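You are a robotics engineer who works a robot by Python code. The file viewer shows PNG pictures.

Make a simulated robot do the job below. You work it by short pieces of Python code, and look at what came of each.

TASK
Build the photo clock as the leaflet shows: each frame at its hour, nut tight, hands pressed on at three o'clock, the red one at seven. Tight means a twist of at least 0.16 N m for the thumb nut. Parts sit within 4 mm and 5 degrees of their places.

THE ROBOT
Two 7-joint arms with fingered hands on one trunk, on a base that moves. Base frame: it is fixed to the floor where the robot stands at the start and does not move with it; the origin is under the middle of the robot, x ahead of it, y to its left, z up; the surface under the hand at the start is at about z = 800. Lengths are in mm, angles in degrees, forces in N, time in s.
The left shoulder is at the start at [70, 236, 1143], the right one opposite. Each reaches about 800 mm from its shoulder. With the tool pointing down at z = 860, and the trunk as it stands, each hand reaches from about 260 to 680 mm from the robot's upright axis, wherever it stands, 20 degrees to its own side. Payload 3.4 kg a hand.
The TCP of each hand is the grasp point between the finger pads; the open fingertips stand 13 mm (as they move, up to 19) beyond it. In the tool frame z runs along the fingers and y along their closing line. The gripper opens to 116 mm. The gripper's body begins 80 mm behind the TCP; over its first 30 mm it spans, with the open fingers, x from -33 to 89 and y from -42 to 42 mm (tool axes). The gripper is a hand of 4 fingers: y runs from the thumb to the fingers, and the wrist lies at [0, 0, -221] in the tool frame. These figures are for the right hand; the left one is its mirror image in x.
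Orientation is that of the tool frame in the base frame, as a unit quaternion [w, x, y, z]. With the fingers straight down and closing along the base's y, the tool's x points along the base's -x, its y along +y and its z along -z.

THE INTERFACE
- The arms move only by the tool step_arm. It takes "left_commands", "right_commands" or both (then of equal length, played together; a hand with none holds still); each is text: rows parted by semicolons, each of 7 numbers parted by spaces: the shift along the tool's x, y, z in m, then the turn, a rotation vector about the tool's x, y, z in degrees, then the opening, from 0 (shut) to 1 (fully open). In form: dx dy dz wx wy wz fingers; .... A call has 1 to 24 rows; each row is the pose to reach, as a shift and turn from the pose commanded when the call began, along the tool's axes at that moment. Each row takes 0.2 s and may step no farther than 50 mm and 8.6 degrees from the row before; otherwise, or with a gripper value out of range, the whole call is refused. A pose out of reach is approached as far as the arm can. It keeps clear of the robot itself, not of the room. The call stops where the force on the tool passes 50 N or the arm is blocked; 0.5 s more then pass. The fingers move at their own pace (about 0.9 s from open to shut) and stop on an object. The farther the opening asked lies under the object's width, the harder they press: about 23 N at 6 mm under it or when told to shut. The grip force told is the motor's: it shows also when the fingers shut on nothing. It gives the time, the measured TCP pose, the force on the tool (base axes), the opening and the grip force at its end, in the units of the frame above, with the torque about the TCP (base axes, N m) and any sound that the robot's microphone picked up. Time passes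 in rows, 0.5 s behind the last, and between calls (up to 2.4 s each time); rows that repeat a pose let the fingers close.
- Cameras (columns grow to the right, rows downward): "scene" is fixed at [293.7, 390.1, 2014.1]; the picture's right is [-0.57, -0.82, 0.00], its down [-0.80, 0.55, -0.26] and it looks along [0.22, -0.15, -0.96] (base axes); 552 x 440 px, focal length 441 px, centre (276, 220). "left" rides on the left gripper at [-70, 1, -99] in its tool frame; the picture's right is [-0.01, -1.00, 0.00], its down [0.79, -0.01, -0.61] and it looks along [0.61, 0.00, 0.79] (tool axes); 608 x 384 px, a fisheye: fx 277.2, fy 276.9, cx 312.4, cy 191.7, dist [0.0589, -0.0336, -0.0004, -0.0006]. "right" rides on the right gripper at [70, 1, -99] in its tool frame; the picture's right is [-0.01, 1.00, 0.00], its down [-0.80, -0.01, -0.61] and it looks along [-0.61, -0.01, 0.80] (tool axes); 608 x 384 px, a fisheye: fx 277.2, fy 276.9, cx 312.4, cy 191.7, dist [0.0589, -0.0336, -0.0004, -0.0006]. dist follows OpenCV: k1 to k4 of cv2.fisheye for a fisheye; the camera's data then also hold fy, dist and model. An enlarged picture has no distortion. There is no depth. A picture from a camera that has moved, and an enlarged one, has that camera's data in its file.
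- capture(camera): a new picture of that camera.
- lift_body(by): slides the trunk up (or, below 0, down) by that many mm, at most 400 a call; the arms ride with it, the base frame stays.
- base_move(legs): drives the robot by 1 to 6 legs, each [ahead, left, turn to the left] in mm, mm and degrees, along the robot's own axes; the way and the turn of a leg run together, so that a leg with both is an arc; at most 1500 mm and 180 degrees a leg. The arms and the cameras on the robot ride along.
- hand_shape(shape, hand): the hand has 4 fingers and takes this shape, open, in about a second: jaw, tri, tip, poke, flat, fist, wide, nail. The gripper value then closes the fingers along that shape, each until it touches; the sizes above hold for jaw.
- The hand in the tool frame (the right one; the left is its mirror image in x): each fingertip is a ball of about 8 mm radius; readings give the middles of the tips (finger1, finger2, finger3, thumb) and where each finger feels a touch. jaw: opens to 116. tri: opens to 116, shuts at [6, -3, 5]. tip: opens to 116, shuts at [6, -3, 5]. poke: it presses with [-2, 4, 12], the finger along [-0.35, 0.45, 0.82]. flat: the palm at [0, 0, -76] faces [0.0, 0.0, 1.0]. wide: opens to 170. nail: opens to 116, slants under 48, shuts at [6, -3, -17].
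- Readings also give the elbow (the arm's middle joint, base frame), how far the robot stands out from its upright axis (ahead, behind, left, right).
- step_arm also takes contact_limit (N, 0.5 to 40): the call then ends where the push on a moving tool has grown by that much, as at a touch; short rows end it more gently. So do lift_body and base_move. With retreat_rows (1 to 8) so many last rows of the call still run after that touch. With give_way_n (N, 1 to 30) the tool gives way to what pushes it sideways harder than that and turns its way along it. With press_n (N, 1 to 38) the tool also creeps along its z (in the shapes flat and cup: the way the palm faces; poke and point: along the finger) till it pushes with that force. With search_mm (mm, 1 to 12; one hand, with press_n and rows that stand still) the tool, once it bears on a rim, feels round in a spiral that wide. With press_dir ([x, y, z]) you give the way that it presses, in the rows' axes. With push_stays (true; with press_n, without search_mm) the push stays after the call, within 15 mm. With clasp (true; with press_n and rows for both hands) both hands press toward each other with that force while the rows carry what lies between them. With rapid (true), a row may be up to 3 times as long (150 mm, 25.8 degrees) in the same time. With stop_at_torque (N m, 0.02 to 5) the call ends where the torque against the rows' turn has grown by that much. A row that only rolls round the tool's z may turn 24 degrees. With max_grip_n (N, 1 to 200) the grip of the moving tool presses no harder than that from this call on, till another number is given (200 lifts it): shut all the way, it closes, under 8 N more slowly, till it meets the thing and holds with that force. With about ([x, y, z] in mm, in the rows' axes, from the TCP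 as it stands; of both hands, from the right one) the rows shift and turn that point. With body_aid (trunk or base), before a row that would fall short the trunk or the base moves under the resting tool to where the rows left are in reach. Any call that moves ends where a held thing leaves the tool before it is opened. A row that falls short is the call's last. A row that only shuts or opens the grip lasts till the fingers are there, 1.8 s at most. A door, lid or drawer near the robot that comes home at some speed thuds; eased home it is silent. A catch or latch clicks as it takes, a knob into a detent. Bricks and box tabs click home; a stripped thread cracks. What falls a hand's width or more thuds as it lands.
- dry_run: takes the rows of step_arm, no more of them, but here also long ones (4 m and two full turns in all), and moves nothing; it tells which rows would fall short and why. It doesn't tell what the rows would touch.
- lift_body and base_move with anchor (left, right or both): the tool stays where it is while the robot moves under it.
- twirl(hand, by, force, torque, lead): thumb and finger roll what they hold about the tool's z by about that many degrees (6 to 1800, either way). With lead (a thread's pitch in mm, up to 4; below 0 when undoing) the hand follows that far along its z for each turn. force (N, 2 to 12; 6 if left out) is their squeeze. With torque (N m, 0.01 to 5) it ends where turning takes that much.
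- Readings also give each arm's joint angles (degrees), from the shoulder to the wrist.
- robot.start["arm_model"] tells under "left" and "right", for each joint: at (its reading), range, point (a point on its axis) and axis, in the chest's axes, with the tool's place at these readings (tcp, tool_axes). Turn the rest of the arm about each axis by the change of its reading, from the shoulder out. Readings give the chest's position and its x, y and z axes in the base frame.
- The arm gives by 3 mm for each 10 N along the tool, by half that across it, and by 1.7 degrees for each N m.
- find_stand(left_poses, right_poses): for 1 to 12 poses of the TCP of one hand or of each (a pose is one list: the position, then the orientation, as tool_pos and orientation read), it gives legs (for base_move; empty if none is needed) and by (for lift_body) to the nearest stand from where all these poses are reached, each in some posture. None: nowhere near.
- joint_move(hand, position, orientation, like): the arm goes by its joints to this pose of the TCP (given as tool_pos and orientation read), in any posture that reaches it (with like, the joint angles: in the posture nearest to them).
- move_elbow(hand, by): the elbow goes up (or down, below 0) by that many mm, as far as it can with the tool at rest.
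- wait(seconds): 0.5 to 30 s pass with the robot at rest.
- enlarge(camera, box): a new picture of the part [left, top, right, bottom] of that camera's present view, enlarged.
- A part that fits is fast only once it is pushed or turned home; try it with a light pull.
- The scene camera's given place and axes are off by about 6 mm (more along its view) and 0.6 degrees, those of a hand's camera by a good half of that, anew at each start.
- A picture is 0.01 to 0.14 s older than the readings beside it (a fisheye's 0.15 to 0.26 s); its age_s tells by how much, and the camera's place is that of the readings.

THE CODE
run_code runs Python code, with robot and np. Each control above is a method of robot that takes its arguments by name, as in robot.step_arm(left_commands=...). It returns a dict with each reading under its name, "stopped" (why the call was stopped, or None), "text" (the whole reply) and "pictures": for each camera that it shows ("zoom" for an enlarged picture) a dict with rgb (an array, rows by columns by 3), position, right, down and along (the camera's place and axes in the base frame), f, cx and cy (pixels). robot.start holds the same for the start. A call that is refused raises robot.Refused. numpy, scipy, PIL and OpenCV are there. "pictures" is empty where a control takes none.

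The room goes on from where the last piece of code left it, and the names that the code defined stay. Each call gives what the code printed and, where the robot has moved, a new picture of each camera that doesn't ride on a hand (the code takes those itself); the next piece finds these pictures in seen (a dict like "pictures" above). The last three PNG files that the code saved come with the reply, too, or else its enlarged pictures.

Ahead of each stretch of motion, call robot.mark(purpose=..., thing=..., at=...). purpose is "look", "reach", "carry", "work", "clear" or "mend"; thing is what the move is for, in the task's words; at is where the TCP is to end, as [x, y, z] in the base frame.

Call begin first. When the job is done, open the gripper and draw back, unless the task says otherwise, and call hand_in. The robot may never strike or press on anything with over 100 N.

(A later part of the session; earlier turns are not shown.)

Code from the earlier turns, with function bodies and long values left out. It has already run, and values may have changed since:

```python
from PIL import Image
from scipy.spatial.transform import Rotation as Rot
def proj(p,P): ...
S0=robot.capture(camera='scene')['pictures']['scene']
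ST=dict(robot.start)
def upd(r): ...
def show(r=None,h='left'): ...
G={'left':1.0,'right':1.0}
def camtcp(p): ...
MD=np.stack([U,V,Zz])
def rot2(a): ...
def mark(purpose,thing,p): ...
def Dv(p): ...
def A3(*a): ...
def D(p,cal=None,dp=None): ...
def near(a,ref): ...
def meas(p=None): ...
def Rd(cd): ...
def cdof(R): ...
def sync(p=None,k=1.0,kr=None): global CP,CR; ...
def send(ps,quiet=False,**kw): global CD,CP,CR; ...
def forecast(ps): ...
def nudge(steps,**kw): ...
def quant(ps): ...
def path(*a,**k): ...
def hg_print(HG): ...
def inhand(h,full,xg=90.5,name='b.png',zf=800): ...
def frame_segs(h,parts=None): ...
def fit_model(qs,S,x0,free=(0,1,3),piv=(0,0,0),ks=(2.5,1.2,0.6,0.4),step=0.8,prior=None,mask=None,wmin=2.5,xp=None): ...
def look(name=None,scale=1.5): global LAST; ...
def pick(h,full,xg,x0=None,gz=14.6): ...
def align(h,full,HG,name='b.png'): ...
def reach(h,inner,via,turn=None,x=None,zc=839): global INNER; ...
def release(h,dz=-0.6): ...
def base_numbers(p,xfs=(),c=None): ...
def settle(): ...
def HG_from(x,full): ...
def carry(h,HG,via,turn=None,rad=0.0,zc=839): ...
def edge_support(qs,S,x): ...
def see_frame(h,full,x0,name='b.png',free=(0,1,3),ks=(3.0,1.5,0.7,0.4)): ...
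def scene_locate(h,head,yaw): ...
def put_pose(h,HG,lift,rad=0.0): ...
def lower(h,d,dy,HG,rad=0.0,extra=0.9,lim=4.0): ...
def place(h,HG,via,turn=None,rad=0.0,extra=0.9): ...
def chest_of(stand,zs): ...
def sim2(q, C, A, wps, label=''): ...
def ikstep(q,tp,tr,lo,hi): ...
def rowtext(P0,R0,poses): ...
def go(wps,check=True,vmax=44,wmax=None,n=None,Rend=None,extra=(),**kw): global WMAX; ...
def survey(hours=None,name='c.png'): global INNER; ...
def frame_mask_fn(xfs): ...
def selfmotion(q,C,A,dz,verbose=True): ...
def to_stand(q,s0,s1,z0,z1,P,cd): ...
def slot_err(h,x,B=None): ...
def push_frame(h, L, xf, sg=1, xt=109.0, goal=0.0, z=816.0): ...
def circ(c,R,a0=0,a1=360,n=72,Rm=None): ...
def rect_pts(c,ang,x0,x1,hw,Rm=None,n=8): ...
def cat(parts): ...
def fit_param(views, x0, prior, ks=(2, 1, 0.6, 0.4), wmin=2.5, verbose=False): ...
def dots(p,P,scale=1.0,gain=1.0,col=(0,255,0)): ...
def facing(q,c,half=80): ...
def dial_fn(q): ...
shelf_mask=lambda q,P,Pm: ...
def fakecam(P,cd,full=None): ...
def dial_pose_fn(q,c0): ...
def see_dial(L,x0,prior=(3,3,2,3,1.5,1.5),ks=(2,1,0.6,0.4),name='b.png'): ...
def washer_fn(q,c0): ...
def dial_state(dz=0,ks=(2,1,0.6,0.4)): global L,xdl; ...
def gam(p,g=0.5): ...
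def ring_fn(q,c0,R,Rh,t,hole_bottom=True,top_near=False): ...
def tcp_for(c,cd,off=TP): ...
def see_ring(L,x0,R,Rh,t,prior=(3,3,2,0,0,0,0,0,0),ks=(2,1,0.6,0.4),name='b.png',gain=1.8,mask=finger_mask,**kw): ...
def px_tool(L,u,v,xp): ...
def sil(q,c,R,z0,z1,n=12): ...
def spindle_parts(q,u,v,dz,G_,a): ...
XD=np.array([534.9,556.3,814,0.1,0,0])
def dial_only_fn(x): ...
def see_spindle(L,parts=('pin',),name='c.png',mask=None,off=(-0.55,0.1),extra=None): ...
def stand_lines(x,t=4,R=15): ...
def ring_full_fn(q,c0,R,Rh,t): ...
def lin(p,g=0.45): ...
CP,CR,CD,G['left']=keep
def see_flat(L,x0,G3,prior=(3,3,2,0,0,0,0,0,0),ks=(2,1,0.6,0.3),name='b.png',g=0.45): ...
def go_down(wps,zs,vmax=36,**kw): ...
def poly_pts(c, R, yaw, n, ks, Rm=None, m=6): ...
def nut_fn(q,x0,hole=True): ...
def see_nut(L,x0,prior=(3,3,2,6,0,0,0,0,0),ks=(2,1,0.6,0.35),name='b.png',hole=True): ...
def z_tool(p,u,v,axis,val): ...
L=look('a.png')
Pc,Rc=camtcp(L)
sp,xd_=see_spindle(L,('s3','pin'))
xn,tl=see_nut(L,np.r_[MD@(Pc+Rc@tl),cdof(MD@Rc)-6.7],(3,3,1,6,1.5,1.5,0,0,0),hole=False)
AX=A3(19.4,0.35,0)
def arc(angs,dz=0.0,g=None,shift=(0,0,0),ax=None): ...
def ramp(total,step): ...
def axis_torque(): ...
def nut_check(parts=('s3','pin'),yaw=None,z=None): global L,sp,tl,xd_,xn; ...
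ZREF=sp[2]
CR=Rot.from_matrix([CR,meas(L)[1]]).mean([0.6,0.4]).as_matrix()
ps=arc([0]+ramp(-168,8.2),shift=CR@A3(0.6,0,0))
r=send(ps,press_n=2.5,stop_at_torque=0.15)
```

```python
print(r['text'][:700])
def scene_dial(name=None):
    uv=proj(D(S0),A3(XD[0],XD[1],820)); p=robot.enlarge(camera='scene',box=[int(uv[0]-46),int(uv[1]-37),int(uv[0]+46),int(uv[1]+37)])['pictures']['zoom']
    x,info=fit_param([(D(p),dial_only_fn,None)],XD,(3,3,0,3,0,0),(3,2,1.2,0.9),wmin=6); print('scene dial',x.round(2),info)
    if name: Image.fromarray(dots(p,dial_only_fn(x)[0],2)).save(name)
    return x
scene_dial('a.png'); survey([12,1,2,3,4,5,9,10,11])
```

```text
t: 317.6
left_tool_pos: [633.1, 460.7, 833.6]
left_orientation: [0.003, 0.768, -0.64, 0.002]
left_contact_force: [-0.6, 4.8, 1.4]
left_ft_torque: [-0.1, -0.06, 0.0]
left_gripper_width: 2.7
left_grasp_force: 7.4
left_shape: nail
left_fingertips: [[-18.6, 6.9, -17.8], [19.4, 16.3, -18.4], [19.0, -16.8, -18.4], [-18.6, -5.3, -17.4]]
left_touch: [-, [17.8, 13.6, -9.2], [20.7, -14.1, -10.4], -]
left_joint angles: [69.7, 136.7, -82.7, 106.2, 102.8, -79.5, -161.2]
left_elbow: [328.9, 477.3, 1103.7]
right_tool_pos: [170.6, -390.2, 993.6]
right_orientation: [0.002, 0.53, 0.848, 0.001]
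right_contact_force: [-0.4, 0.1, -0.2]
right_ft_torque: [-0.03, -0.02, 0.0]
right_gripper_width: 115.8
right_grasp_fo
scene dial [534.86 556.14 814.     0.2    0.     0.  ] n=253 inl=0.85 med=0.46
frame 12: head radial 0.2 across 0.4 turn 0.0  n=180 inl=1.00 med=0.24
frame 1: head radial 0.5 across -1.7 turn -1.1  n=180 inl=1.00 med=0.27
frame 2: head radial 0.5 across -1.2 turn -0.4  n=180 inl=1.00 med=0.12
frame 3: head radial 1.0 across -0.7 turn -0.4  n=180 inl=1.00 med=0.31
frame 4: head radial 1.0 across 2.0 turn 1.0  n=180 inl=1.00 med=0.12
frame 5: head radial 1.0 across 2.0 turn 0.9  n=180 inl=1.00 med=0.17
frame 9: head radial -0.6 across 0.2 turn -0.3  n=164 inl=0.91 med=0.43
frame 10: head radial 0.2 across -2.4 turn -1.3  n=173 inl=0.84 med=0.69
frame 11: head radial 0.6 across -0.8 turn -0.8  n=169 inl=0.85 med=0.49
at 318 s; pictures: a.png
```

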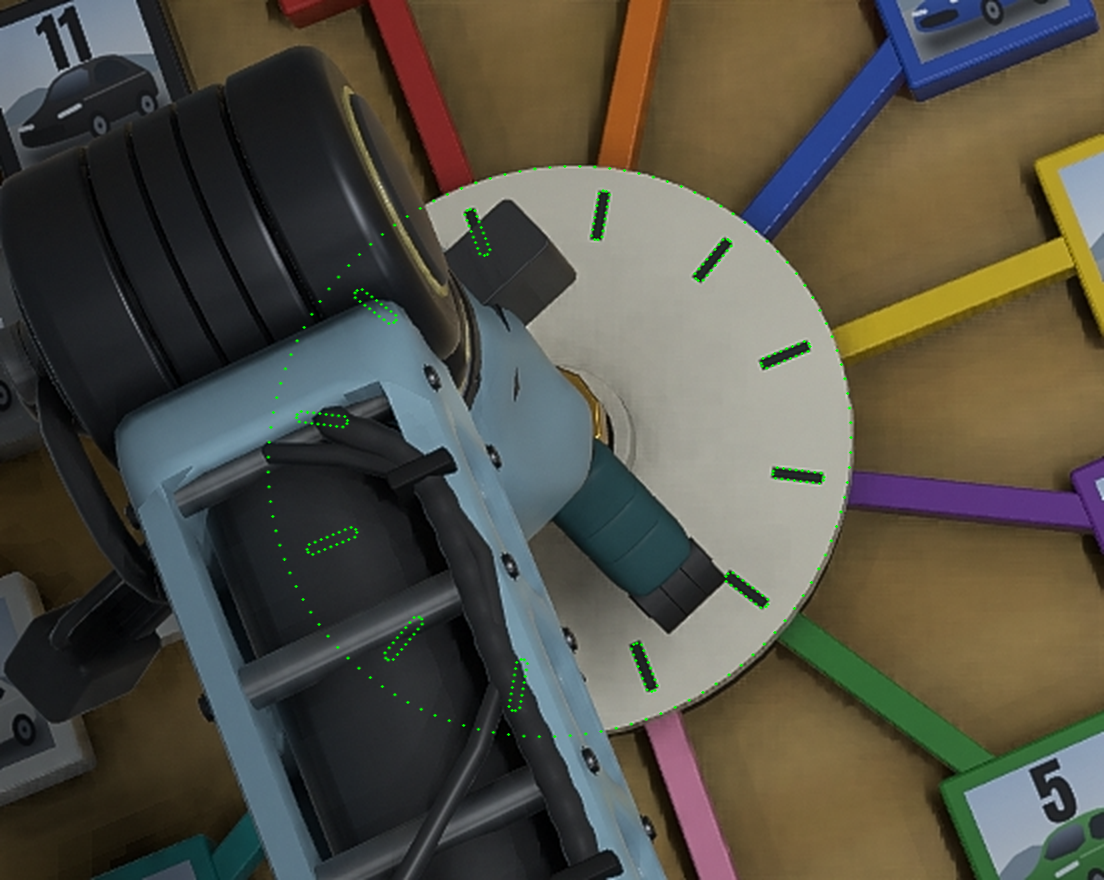

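```python
def rewind(cd1,ax0,ax1,z1,S,g=0.36,step=23):
    tot=cd1-CD; angs=ramp(tot,step); ps=[(CP.copy(),CR,g)]; tl0=Rot.from_matrix(Rd(CD).T@CR).as_rotvec()
    S0_=CP+CR@ax0
    for a in angs+[tot]:
        k=a/tot; R=Rd(CD+a)@Rot.from_rotvec(tl0*(1-k)).as_matrix(); ax=ax0+(ax1-ax0)*np.clip(k*1.4,0,1); P=S0_+(np.r_[S[:2],S0_[2]]-S0_)*min(1,k*3)-R@ax; P[2]=CP[2]+(z1-CP[2])*np.clip(k*2.5-1.5,0,1)
        ps.append((P,R,g))
    c,qs=forecast(ps); assert np.abs(qs[:,6]).max()<169.5
    return send(ps,rapid=True,quiet=True)
mark('work','thumb nut',(528.8,538.6,824))
r=nudge([(0,0,0.5,0,0.36)],quiet=True); print(ST['left_contact_force'],ST['left_gripper_width'])
r=rewind(68,A3(20.1,0.35,0),A3(-19,0,0),824.5,A3(535.3,556.5,0)); show(r)
settle(); nut_check(('s2','s3','pin')); print(ST['left_fingertips'])
```

```text
[-0.6, -0.5, 0.4] 42.3
forecast: rows 17 shelf clearance 84 at [ 536.  562. 1056.] max v 611 q7 -161..143 end q [ 20. 145. -73. 114. 138. -46. 143.] elbow [ 307.  459. 1239.] err 0.0
t=323.9 stop=None uvz=[528.12 538.6  824.3 ] cd=68.06 tilt=0.32 w=42.5 gf=0.1 F=[-1.1, 0.4, 0.4] T=[-0.03, -0.04, 0.02]
   q [23.6, 144.9, -74.0, 114.0, 134.7, -47.8, 145.1] elbow [ 299.  465. 1236.] chest z 1039.8
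   | left joints allow a turn about the tool's z of: [330.0, -30.0]
look: tcp [527.77 539.54 824.3 ] cd 67.88 | off from commanded [-0.41  0.66 -0.2 ] [-0.05 -0.26 -0.12]
dial [535.78 558.73 813.59   0.17   0.11  -0.04] n=277 inl=0.97 med=0.35
spindle [535.68 559.72] dz -0.41 n=140 inl=0.70 med=0.94 from dial [-0.1   0.99]
nut [ 535.26  558.83  835.07 -255.47   -0.39    0.51    0.      0.      0.  ] n=69 inl=0.83 med=0.16 in tool [-20.34  -0.03 -10.72] yaw to hand 6.6
offset [0.42 0.89] nut bottom 835.48 axis in tool [-21.32  -0.11 -15.65] axis torque -0.049
[[-18.8, 27.3, -15.3], [19.0, 27.0, -15.5], [19.3, -27.5, -14.9], [-18.9, -26.4, -14.5]]
at 324 s; pictures: scene, a.png, c.png, b.png
```

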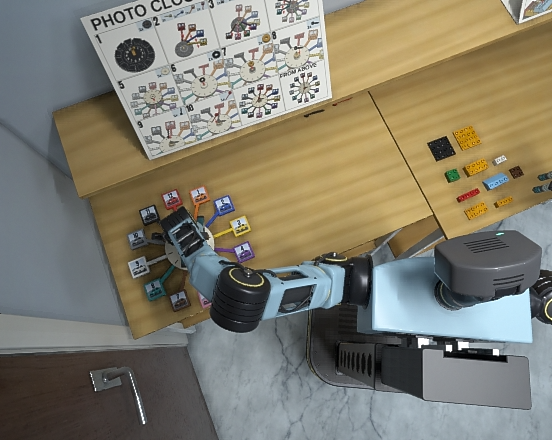

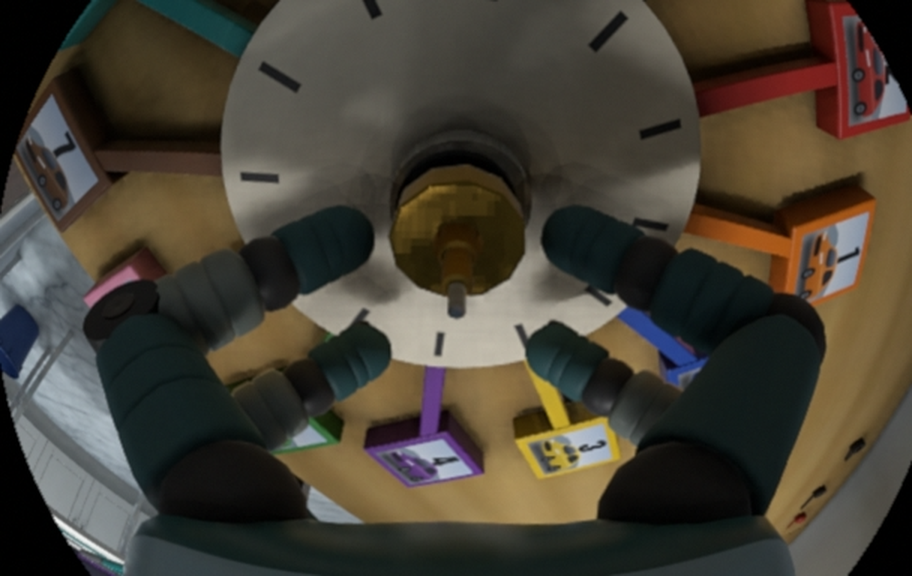

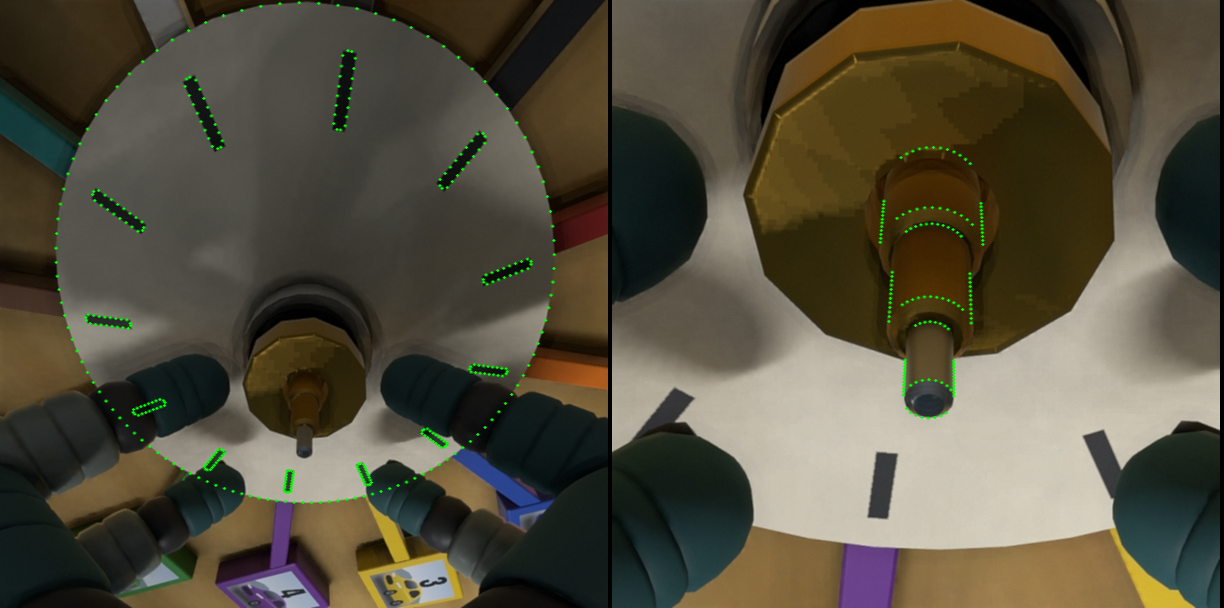

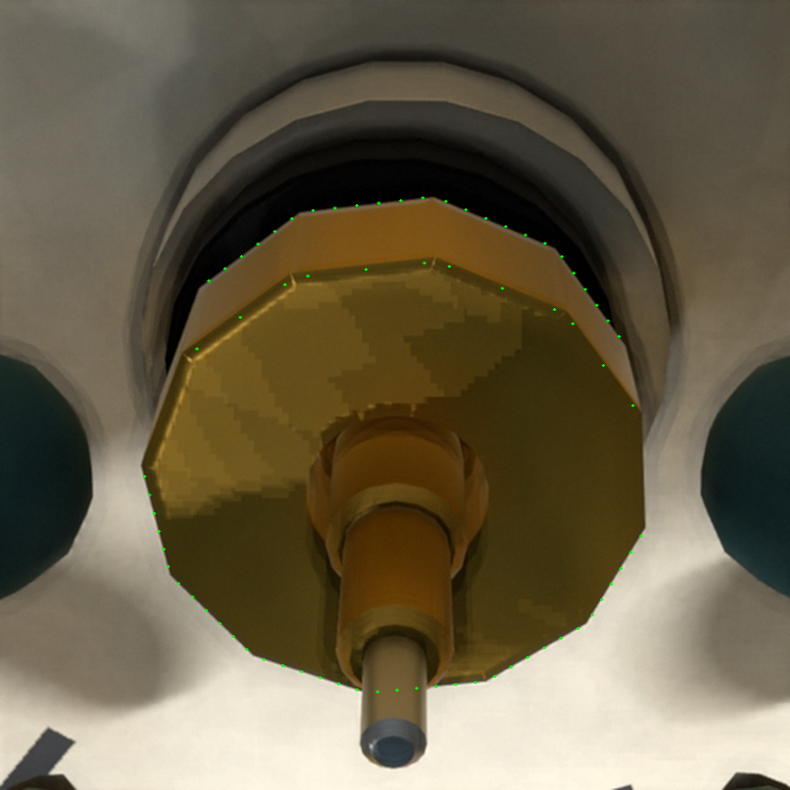

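```python
def turn(total,step=8.3,dz=0.0,hold=0,**kw):
    # clockwise for total<0, about the nut's axis AX
    global CP,CR,CD
    angs=np.array(ramp(total,step)); S=CP+CR@AX; done=0.0; zd=0.0
    c,qs=forecast(arc(list(angs),dz)); assert np.abs(qs[:,6]).max()<170
    nch=int(np.ceil((len(angs)+hold)/24)); angs=np.r_[angs,[total]*hold]
    for ch in np.array_split(angs,nch):
        rows='; '.join(f'0 0 {-(dz*a/total-zd)/1000:.5f} 0 0 {-(a-done):.3f} {G["left"]:.3f}' for a in ch)
        r=upd(robot.step_arm(left_commands=rows,about=[float(v) for v in AX],**kw))
        a=ch[-1]-done
        if r['stopped']: a=near(cdof(meas()[1]),CD+a/2)-CD
        CR=CR@Rot.from_rotvec([0,0,-a],degrees=True).as_matrix(); CD+=a; done+=a; z=dz*done/total; S=S+A3(0,0,z-zd); zd=z; CP=S-CR@AX
        if kw.get('press_n'): CP[2]=meas()[0][2]; S=CP+CR@AX
        print('  turned',round(done,1),'F',ST['left_contact_force'],'T',ST['left_ft_torque'],'axis torque',round(axis_torque(),3),r['stopped'])
        if r['stopped']: break
    return r,done
AX=A3(-19.5,0,0)
r=nudge([(0,0,0,0,0.08)],max_grip_n=8); print(ST['left_fingertips'])
y0=xn[3]; r,done=turn(-316,dz=-1.4,stop_at_torque=0.10); show(r); print(ST['left_fingertips'])
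settle(); nut_check(('s2','s3','pin'),yaw=y0+done,z=834.2); print('nut turned',xn[3]-y0)
```

```text
t=325.7 stop=None uvz=[527.61 538.09 824.3 ] cd=67.81 tilt=0.26 w=18.9 gf=8.0 F=[0.7, -0.8, 0.2] T=[-0.02, 0.01, 0.0]
   q [23.6, 144.7, -74.0, 114.0, 134.7, -47.8, 145.0] elbow [ 296.  467. 1233.] chest z 1039.8
   | left_mean force: [0.32, -0.46, 0.13]
   | left_touch: [[-19.0, 13.7, -16.8], -, -, [-19.1, -14.6, -16.9]]
   | left joints allow a turn about the tool's z of: [330.0, -30.0]
   cmd [528.18 538.88 824.5 ] 68.0
[[-19.4, 20.5, -17.0], [19.1, 10.7, -20.7], [19.1, -10.8, -21.2], [-18.9, -19.2, -16.5]]
forecast: rows 40 shelf clearance 75 at [ 555.  557. 1045.] max v 612 q7 -153..142 end q [  69.  134.  -82.  111.  101.  -77. -153.] elbow [ 244.  536. 1105.] err 0.0
  turned -158.4 F [0.6, 1.1, -0.2] T [-0.01, 0.01, 0.04] axis torque 0.033 None
  turned -316.0 F [-0.5, 1.4, -0.4] T [-0.06, 0.0, -0.01] axis torque -0.015 None
t=335.2 stop=None uvz=[543.16 538.4  824.3 ] cd=112.05 tilt=0.26 w=18.4 gf=8.4 F=[-0.5, 1.4, -0.4] T=[-0.06, 0.0, -0.01]
   q [67.7, 133.9, -81.9, 111.2, 101.7, -76.9, -153.5] elbow [ 245.  534. 1107.] chest z 1040.9
   | left_touch: [[-19.5, 13.7, -17.0], -, -, [-17.9, -13.3, -16.8]]
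   | left joints allow a turn about the tool's z of: [20.0, -350.0]
[[-19.1, 19.0, -17.1], [19.1, 10.7, -20.7], [19.1, -10.8, -21.2], [-18.4, -19.9, -16.9]]
look: tcp [542.85 538.04 823.54] cd 111.92 | off from commanded [ 0.06 -0.84  0.44] [-0.21 -0.04 -0.08]
dial [535.17 557.   813.47   0.13   0.05   0.07] n=250 inl=0.95 med=0.36
spindle [534.63 557.9 ] dz -0.53 n=144 inl=0.74 med=0.65 from dial [-0.54  0.9 ]
nut [ 535.03  556.96  833.53 -569.21    0.35    0.74    0.      0.      0.  ] n=57 inl=0.98 med=0.28 in tool [-20.47   0.02 -10.39] yaw to hand 9.0
offset [-0.39  0.94] nut bottom 834.06 axis in tool [-21.47   0.03 -16.86] axis torque 0.045
nut turned -313.73539278099474
at 336 s; pictures: scene, a.png, c.png, b.png
```

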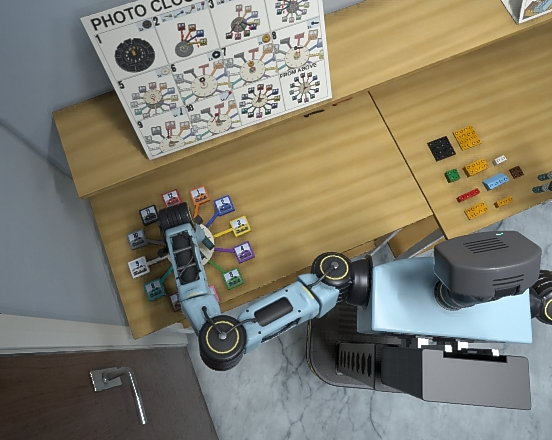

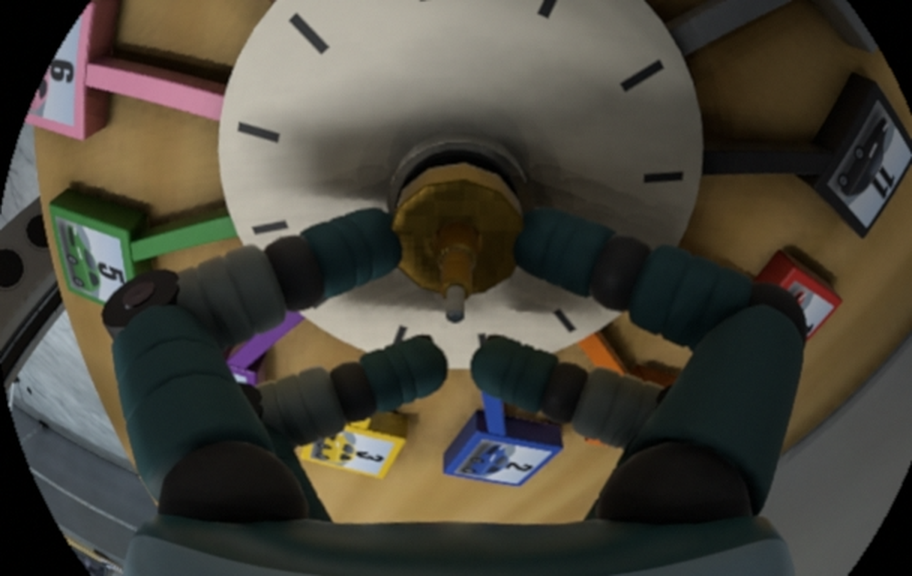

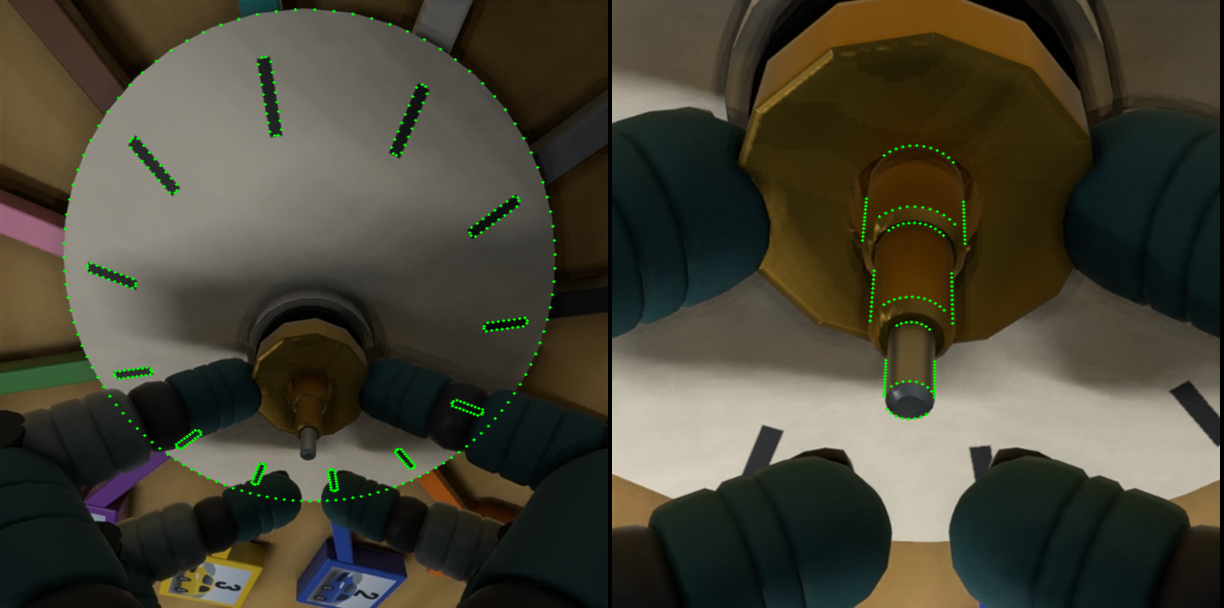

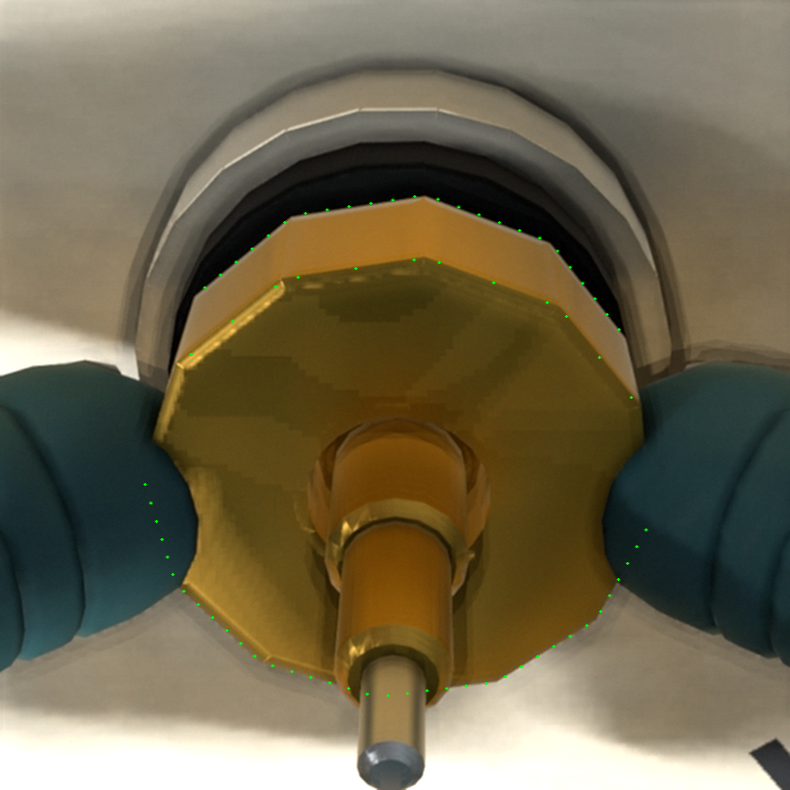

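```python
def stroke(z,total,cd1=82,grip=8,lim=0.10,step=8.3):
    global AX
    r=nudge([(0,0,0,0,0.34)],quiet=True)
    S=CP+CR@AX
    r=rewind(cd1,AX,AX,z,S,g=0.34); print('wound back',meas()[0].round(1),ST['left_joint angles'])
    r=nudge([(0,0,0,0,0.34),(0,0,0,0,0.08)],max_grip_n=grip,quiet=True); print('grip',ST['left_grasp_force'],ST.get('left_touch'),ST['left_contact_force'])
    return turn(total,step=step,dz=total/360*1.5,stop_at_torque=lim)
y0=xn[3]; r,done=stroke(CP[2]-0.2,-336); show(r)
settle(); nut_check(('s2','s3','pin'),yaw=y0+done,z=832.6); print('nut turned',xn[3]-y0)
```

```text
forecast: rows 18 shelf clearance 76 at [ 555.  560. 1045.] max v 612 q7 -153..156 end q [ 18. 145. -73. 113. 140. -45. 156.] elbow [ 315.  456. 1242.] err 0.0
wound back [532.7 538.1 823.3] [21.5, 144.5, -72.7, 113.5, 135.9, -47.4, 159.0]
grip 7.6 [[-17.0, 15.9, -16.4], None, None, [-20.7, -13.3, -17.3]] [0.3, 0.0, 0.0]
forecast: rows 42 shelf clearance 76 at [ 555.  558. 1043.] max v 612 q7 -159..155 end q [  70.  134.  -83.  112.  100.  -78. -159.] elbow [ 242.  537. 1101.] err 0.0
  turned -168.4 F [-0.9, 2.6, 0.6] T [-0.01, -0.01, 0.01] axis torque 0.034 None
  turned -336.0 F [0.3, -0.1, -0.2] T [-0.01, 0.03, -0.01] axis torque -0.004 None
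t=352.1 stop=None uvz=[540.99 538.57 820.3 ] cd=105.80 tilt=0.16 w=18.1 gf=8.6 F=[0.3, -0.1, -0.2] T=[-0.01, 0.03, -0.01]
   q [68.4, 134.3, -82.4, 111.8, 101.0, -76.9, -159.1] elbow [ 242.  534. 1103.] chest z 1040.3
   | left_touch: [[-18.0, 15.1, -16.9], -, -, [-18.9, -13.5, -17.1]]
   | left joints allow a turn about the tool's z of: [10.0, -360.0]
look: tcp [540.35 537.81 820.34] cd 105.92 | off from commanded [-0.51 -0.41 -1.16] [ 0.02  0.08 -0.08]
dial [534.09 557.19 812.91   0.21   0.2    0.  ] n=234 inl=0.97 med=0.33
spindle [533.73 558.17] dz -1.09 n=144 inl=0.74 med=0.57 from dial [-0.36  0.97]
nut [ 533.97  557.2   831.68 -896.98   -0.09    0.83    0.      0.      0.  ] n=58 inl=0.95 med=0.43 in tool [-20.65   0.53 -11.31] yaw to hand -12.9
offset [-0.24  0.96] nut bottom 832.76 axis in tool [-21.64   0.51 -19.64] axis torque 0.037
nut turned -327.7761575150545
at 353 s; pictures: scene, a.png, c.png, b.png
```

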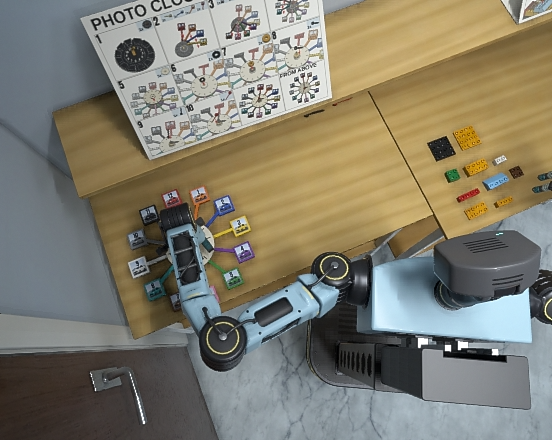

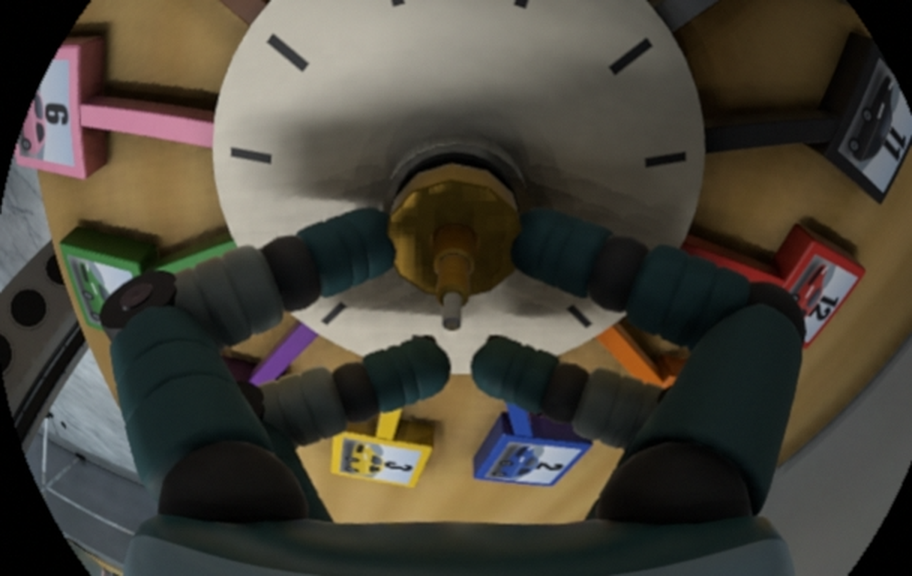

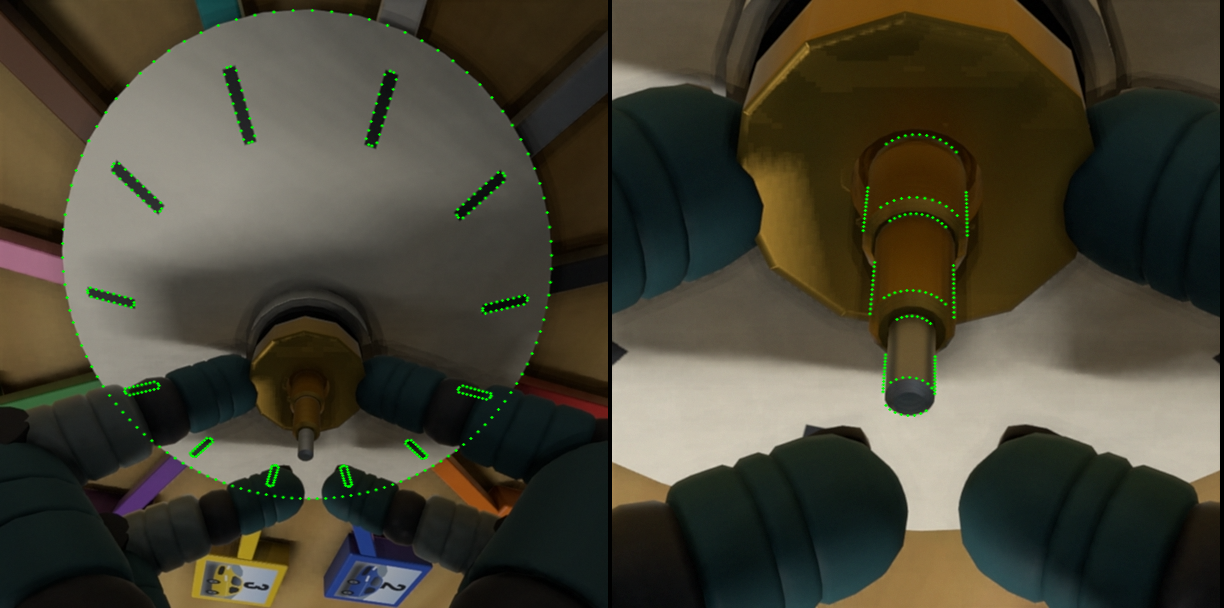

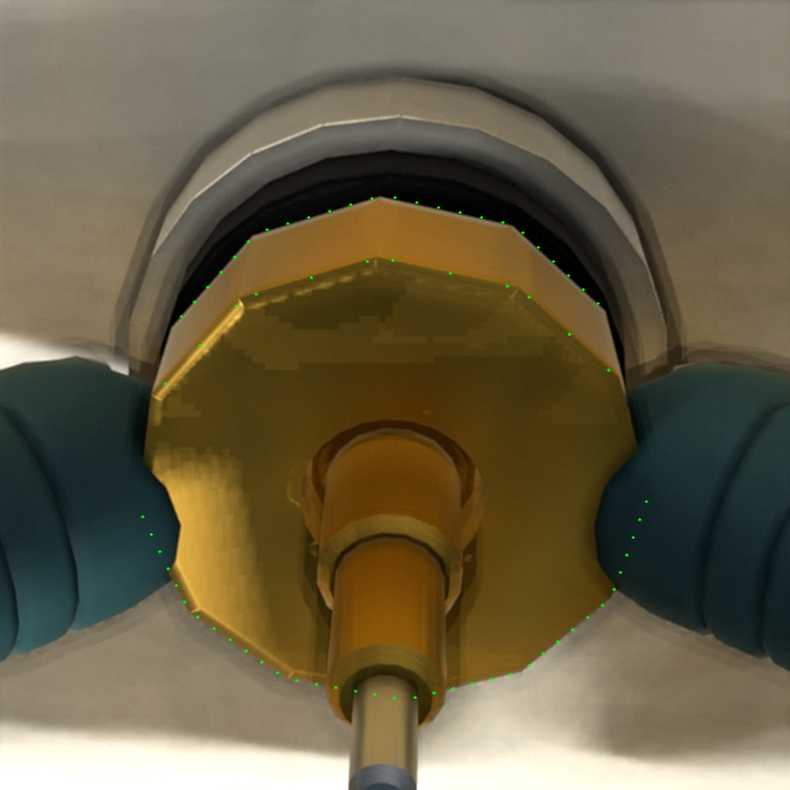

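```python
y0=xn[3]; r,done=stroke(CP[2]+0.2,-160,grip=10)
if not r['stopped']:
    r,d2=turn(-176,step=5.5,dz=-0.7,stop_at_torque=0.10); done+=d2
show(r); print(ST['left_fingertips'])
settle(); nut_check(('s2','s3','pin'),yaw=y0+done+5,z=831.7); print('nut turned',xn[3]-y0, 'hand',done); scene_dial()
```

```text
forecast: rows 18 shelf clearance 77 at [ 555.  559. 1043.] max v 612 q7 -159..157 end q [ 19. 145. -73. 113. 139. -46. 157.] elbow [ 313.  459. 1239.] err 0.0
wound back [532.5 537.  820.6] [22.2, 144.1, -73.1, 113.3, 135.5, -47.5, 159.4]
grip 10.2 [[-20.3, 15.6, -16.7], None, None, [-18.4, -13.6, -17.2]] [0.4, -1.9, -0.2]
forecast: rows 21 shelf clearance 95 at [ 531.  538. 1043.] max v 612 q7 6..156 end q [ 55. 137. -81. 106. 111. -69.   6.] elbow [ 249.  522. 1144.] err 0.0
  turned -160.0 F [-0.8, 3.2, -0.9] T [-0.01, 0.0, 0.01] axis torque 0.025 None
forecast: rows 34 shelf clearance 77 at [ 555.  558. 1042.] max v 612 q7 -159..4 end q [  70.  134.  -83.  111.  100.  -78. -159.] elbow [ 241.  536. 1098.] err 0.0
  turned -88.3 F [3.4, 2.2, 0.0] T [0.02, 0.02, -0.01] axis torque 0.03 None
  turned -176.0 F [0.6, -4.6, 0.0] T [0.04, -0.01, 0.04] axis torque 0.045 None
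t=371.3 stop=None uvz=[542.29 537.2  818.9 ] cd=105.80 tilt=0.36 w=17.6 gf=10.6 F=[0.6, -4.6, 0.0] T=[0.04, -0.01, 0.04]
   q [68.2, 134.1, -82.4, 112.0, 100.7, -76.8, -158.8] elbow [ 242.  533. 1103.] chest z 1037.6
   | left_touch: [[-21.6, 15.2, -17.2], -, -, [-20.1, -13.9, -17.5]]
   | left joints allow a turn about the tool's z of: [10.0, -360.0]
[[-18.7, 19.8, -16.8], [19.3, 9.3, -22.5], [19.2, -8.8, -20.4], [-19.7, -19.1, -16.8]]
look: tcp [541.11 537.49 819.06] cd 105.76 | off from commanded [ 0.24 -0.73 -1.27] [ 0.39  0.05 -0.24]
dial [534.03 558.44 813.26   0.13   0.22   0.08] n=235 inl=0.98 med=0.34
spindle [533.69 559.35] dz -0.74 n=138 inl=0.78 med=0.81 from dial [-0.34  0.92]
nut [  533.92   558.41   830.54 -1229.72    -0.44     0.57     0.       0.       0.  ] n=60 inl=0.90 med=0.43 in tool [-21.92   0.84 -11.24] yaw to hand 14.5
offset [-0.23  0.94] nut bottom 831.28 axis in tool [-22.96   0.8  -20.69] axis torque 0.021
nut turned -332.7368205132034 hand -336.0
scene dial [534.79 556.02 814.     0.21   0.     0.  ] n=204 inl=0.65 med=1.00
at 372 s; pictures: scene, a.png, c.png, b.png
```

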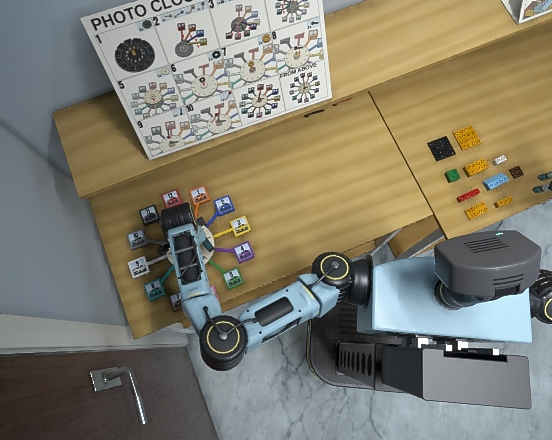

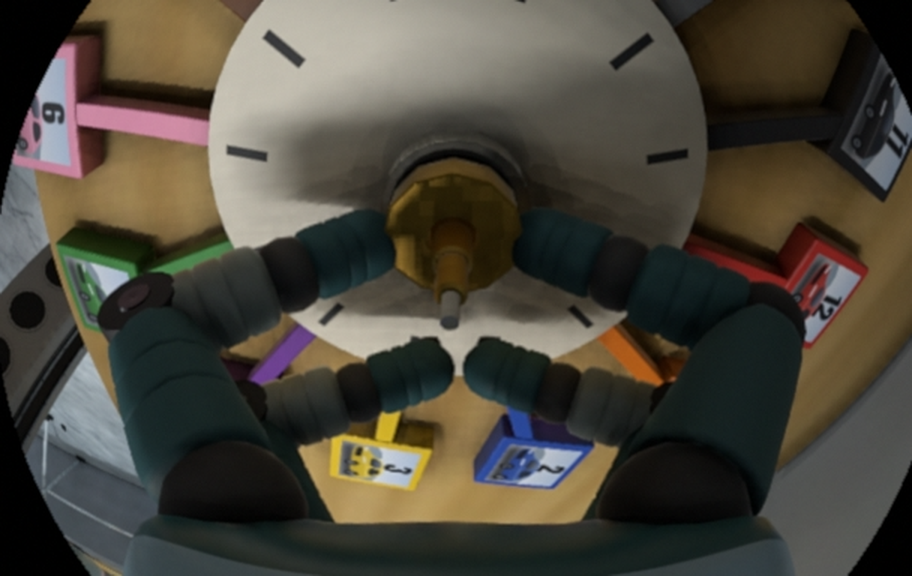

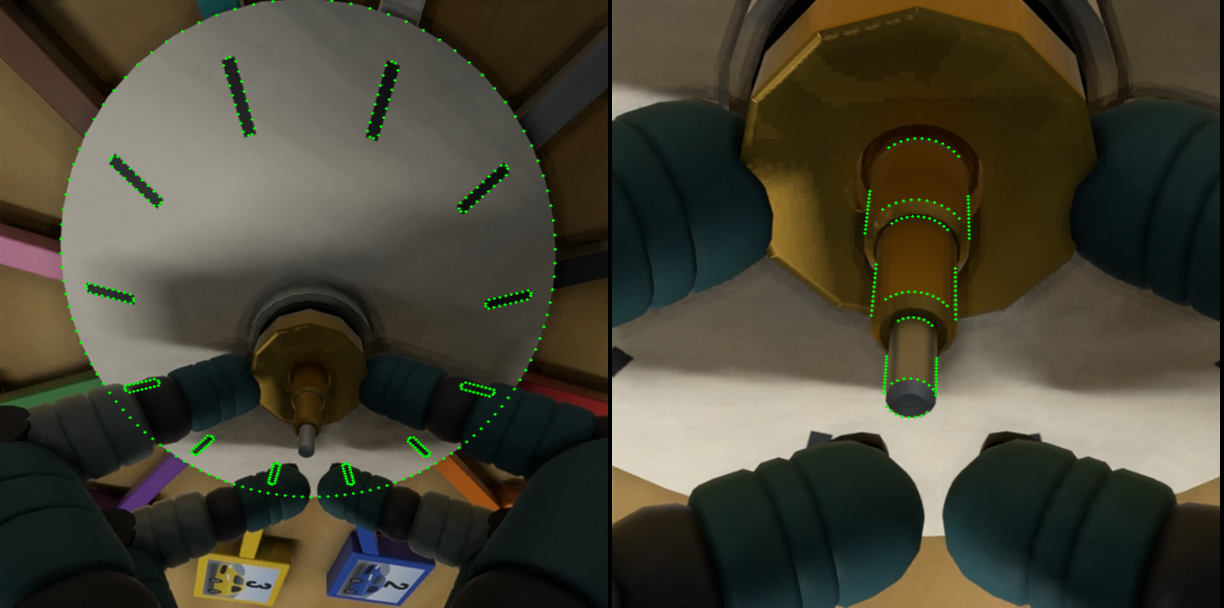

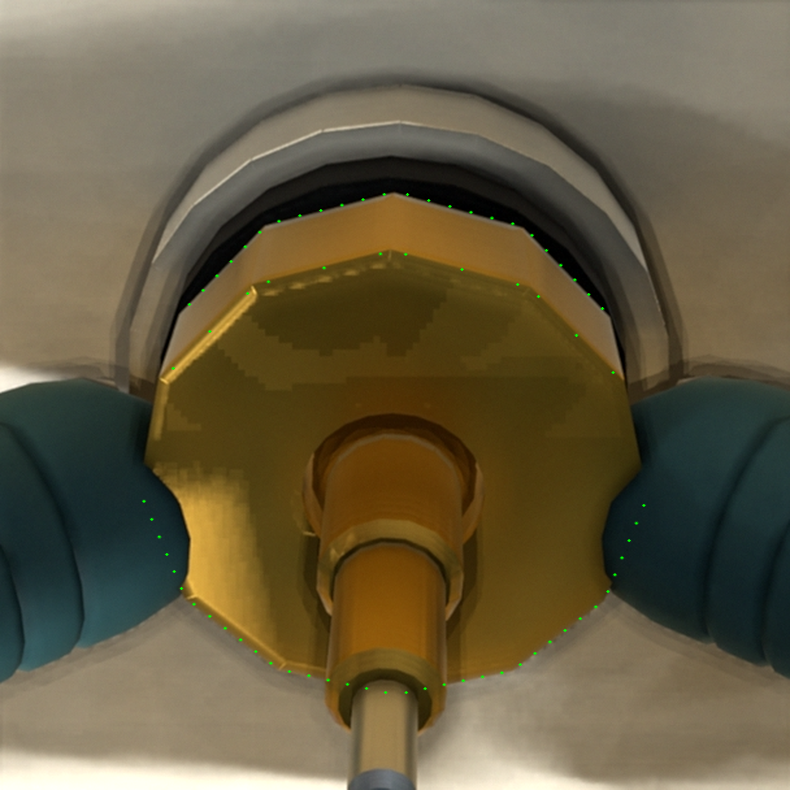

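```python
def regrip(z,cd1,newAX,grip):
    global AX
    r=nudge([(0,0,0,0,0.34)],quiet=True); S=CP+CR@AX
    r=rewind(cd1,AX,newAX,z,S,g=0.34); AX=newAX; print('wound back',meas()[0].round(1),ST['left_joint angles'])
    r=nudge([(0,0,0,0,0.34),(0,0,0,0,0.08)],max_grip_n=grip,quiet=True); print('grip',ST['left_grasp_force'],ST.get('left_touch'),ST['left_contact_force'])
y0=xn[3]; regrip(CP[2]+0.8,82,A3(-18.2,0.0,0),12)
r,done=turn(-330,step=6.5,dz=-1.2,stop_at_torque=0.10)
show(r); print(ST['left_fingertips'])
settle(); nut_check(('s2','s3','pin'),yaw=y0+done+5,z=831.2+done/360*1.5); print('nut turned',xn[3]-y0, 'hand',done); scene_dial()
```

```text
forecast: rows 18 shelf clearance 78 at [ 554.  559. 1042.] max v 611 q7 -159..156 end q [ 18. 145. -73. 113. 140. -46. 156.] elbow [ 314.  457. 1238.] err 0.0
wound back [532.5 539.9 821.8] [19.0, 144.7, -72.7, 113.1, 138.8, -46.1, 156.9]
grip 11.3 [[-19.0, 14.2, -17.3], None, None, [-18.9, -12.5, -17.3]] [1.0, 0.0, -0.2]
forecast: rows 52 shelf clearance 79 at [ 554.  557. 1042.] max v 611 q7 -153..154 end q [  68.  134.  -82.  111.  101.  -77. -153.] elbow [ 244.  537. 1104.] err 0.0
  turned -113.5 F [-2.0, -0.8, -0.4] T [0.05, -0.01, -0.03] axis torque 0.005 None
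  turned -223.7 F [0.2, 2.5, 0.5] T [-0.02, -0.04, 0.01] axis torque 0.049 None
  turned -326.3 F [1.5, -0.3, -0.7] T [-0.04, 0.03, 0.15] axis torque 0.175 stopped in row 17 (left hand): the torque grew by the amount asked; the commanded pose is now the measured one
t=391.3 stop=stopped in row 17 (left hand): the torque grew by the amount asked; the commanded pose is now the measured one uvz=[542.94 540.5  819.1 ] cd=115.72 tilt=0.16 w=16.9 gf=12.3 F=[1.5, -0.3, -0.7] T=[-0.04, 0.03, 0.15]
   q [67.2, 133.7, -82.1, 110.5, 101.9, -76.5, -150.1] elbow [ 247.  538. 1109.] chest z 1037.2
   | left_touch: [[-18.7, 13.5, -16.5], -, -, [-18.3, -14.0, -16.7]]
   | left joints allow a turn about the tool's z of: [20.0, -350.0]
   | stopped in row 17 (left hand): the torque grew by the amount asked; the commanded pose is now the measured one
[[-19.4, 20.5, -17.8], [19.0, 7.7, -22.8], [19.1, -7.7, -22.6], [-18.8, -19.9, -17.2]]
look: tcp [542.89 541.09 819.2 ] cd 115.83 | off from commanded [-0.5   0.52 -0.75] [-0.08  0.15  0.11]
dial [534.27 558.04 813.23   0.11   0.14   0.09] n=225 inl=0.96 med=0.34
spindle [533.88 558.93] dz -0.77 n=144 inl=0.68 med=0.77 from dial [-0.39  0.89]
nut [  534.21   557.9    829.02 -1550.61    -0.73     0.36     0.       0.       0.  ] n=59 inl=0.97 med=0.36 in tool [-18.71   0.6   -9.82] yaw to hand 13.6
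offset [-0.34  1.03] nut bottom 829.79 axis in tool [-19.77   0.49 -20.81] axis torque 0.145
nut turned -320.88945864786297 hand -326.2801537826307
scene dial [534.38 555.98 814.     0.34   0.     0.  ] n=237 inl=0.54 med=1.35
at 392 s; pictures: scene, a.png, c.png, b.png
```

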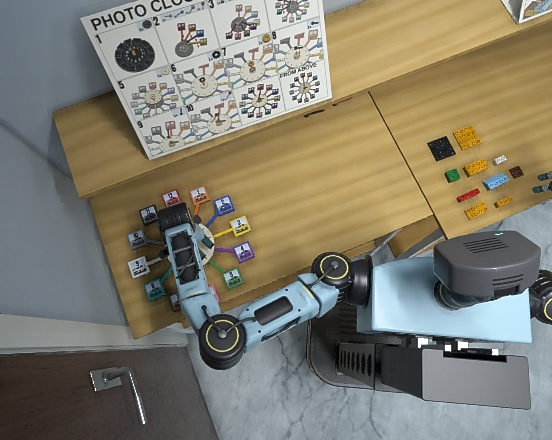

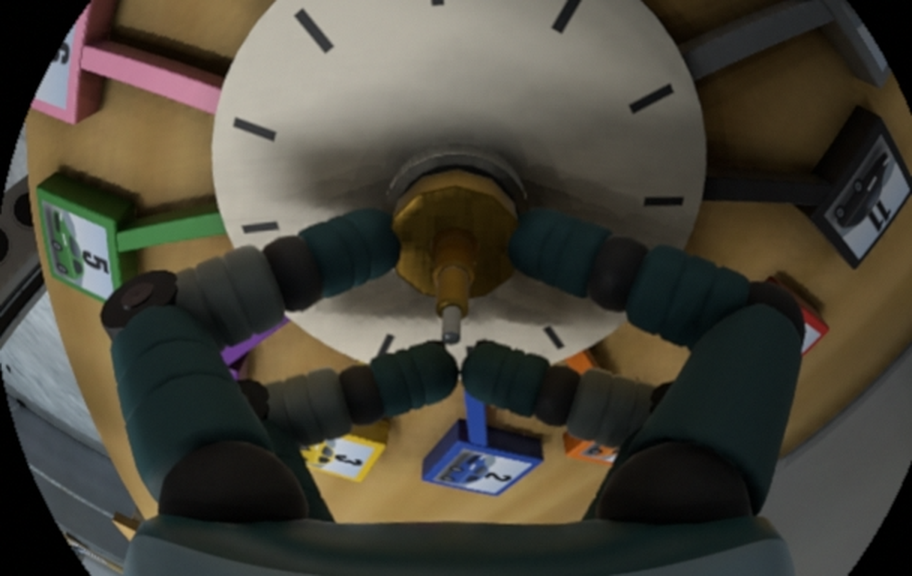

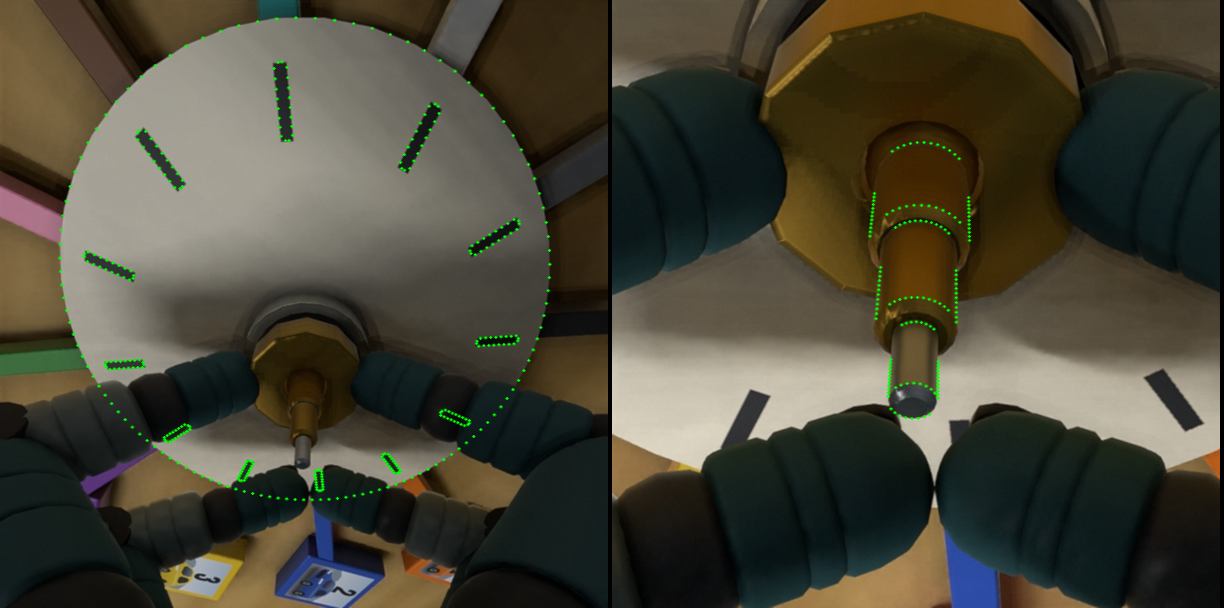

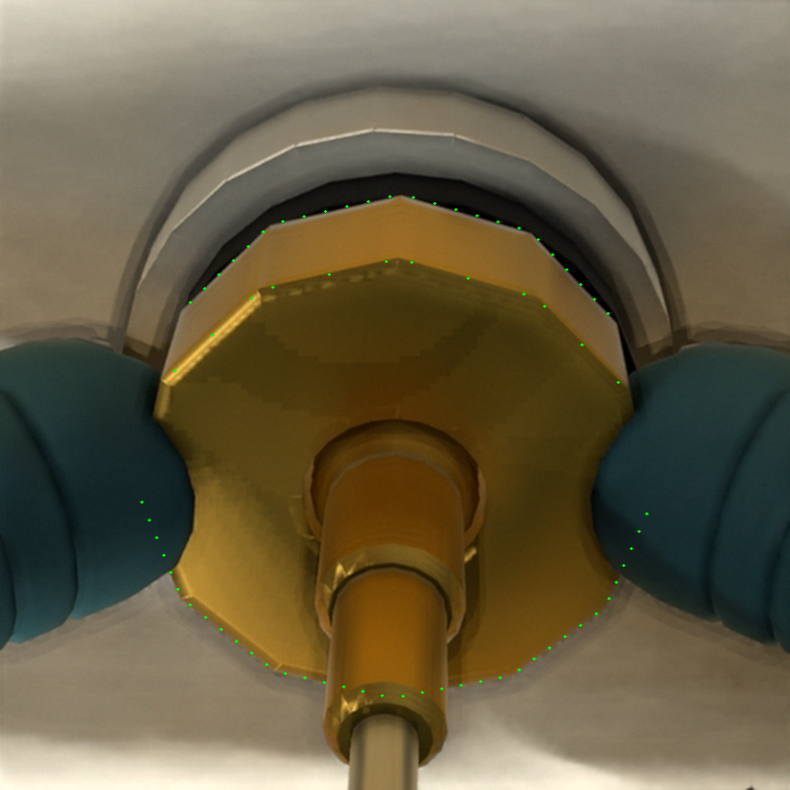

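```python
def tq_step(deg,dz=0.0,hold=2,**kw):
    global CP,CR,CD
    S=CP+CR@AX; ks=[0.35,0.7,1.0]+[1.0]*hold
    rows='; '.join(f'0 0 {-dz*min(1,k*3)/1000:.5f} 0 0 {deg*k:.3f} {G["left"]:.3f}' for k in ks)
    r=upd(robot.step_arm(left_commands=rows,about=[float(v) for v in AX],**kw))
    a=-deg if not r['stopped'] else near(cdof(meas()[1]),CD)-CD
    CR=CR@Rot.from_rotvec([0,0,-a],degrees=True).as_matrix(); CD+=a; CP=S+A3(0,0,dz)-CR@AX
    print('turned',round(a,1),'F',ST['left_contact_force'],ST.get('left_mean force'),'T',ST['left_ft_torque'],'axis torque',round(axis_torque(),3),'gf',ST['left_grasp_force'],ST.get('left_touch'),r['stopped'],[l for l in r['text'].split('\n') if 'sound' in l or 'hear' in l]); return r
y0=xn[3]; c0=CD
r=nudge([(0,0,-0.8,0),(0,0,-1.5,0),(0,0,-1.5,0)],max_grip_n=19,quiet=True); print(ST['left_grasp_force'],ST['left_contact_force'],ST['left_ft_torque'],round(axis_torque(),3))
r=tq_step(5,stop_at_torque=0.15)
nut_check(('s2','s3','pin'),yaw=y0-3,z=829.7); print('nut turned',xn[3]-y0,'hand',CD-c0)
```

```text
19.0 [3.5, 1.3, 2.6] [0.01, 0.05, 0.13] 0.198
turned -5 F [1.0, 1.6, 2.6] [2.12, 1.7, 2.22] T [-0.01, 0.04, 0.16] axis torque 0.183 gf 19.0 [[-18.8, 14.3, -16.6], None, None, [-18.2, -13.7, -18.2]] None []
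look: tcp [541.55 540.16 818.38] cd 110.6 | off from commanded [-0.38  0.22 -0.07] [ 0.07  0.1  -0.12]
dial [534.39 557.59 813.04  -0.08   0.13   0.06] n=228 inl=0.96 med=0.37
spindle [533.97 558.51] dz -0.96 n=144 inl=0.67 med=0.67 from dial [-0.41  0.92]
nut [  534.27   557.48   828.91 -1555.28    -0.79     0.38     0.       0.       0.  ] n=60 inl=0.98 med=0.48 in tool [-18.93   0.6  -10.54] yaw to hand 14.1
offset [-0.3   1.03] nut bottom 829.87 axis in tool [-20.02   0.53 -21.63] axis torque 0.183
nut turned -4.6689869480590005 hand -5.0
at 395 s; pictures: scene, a.png, c.png, b.png
```

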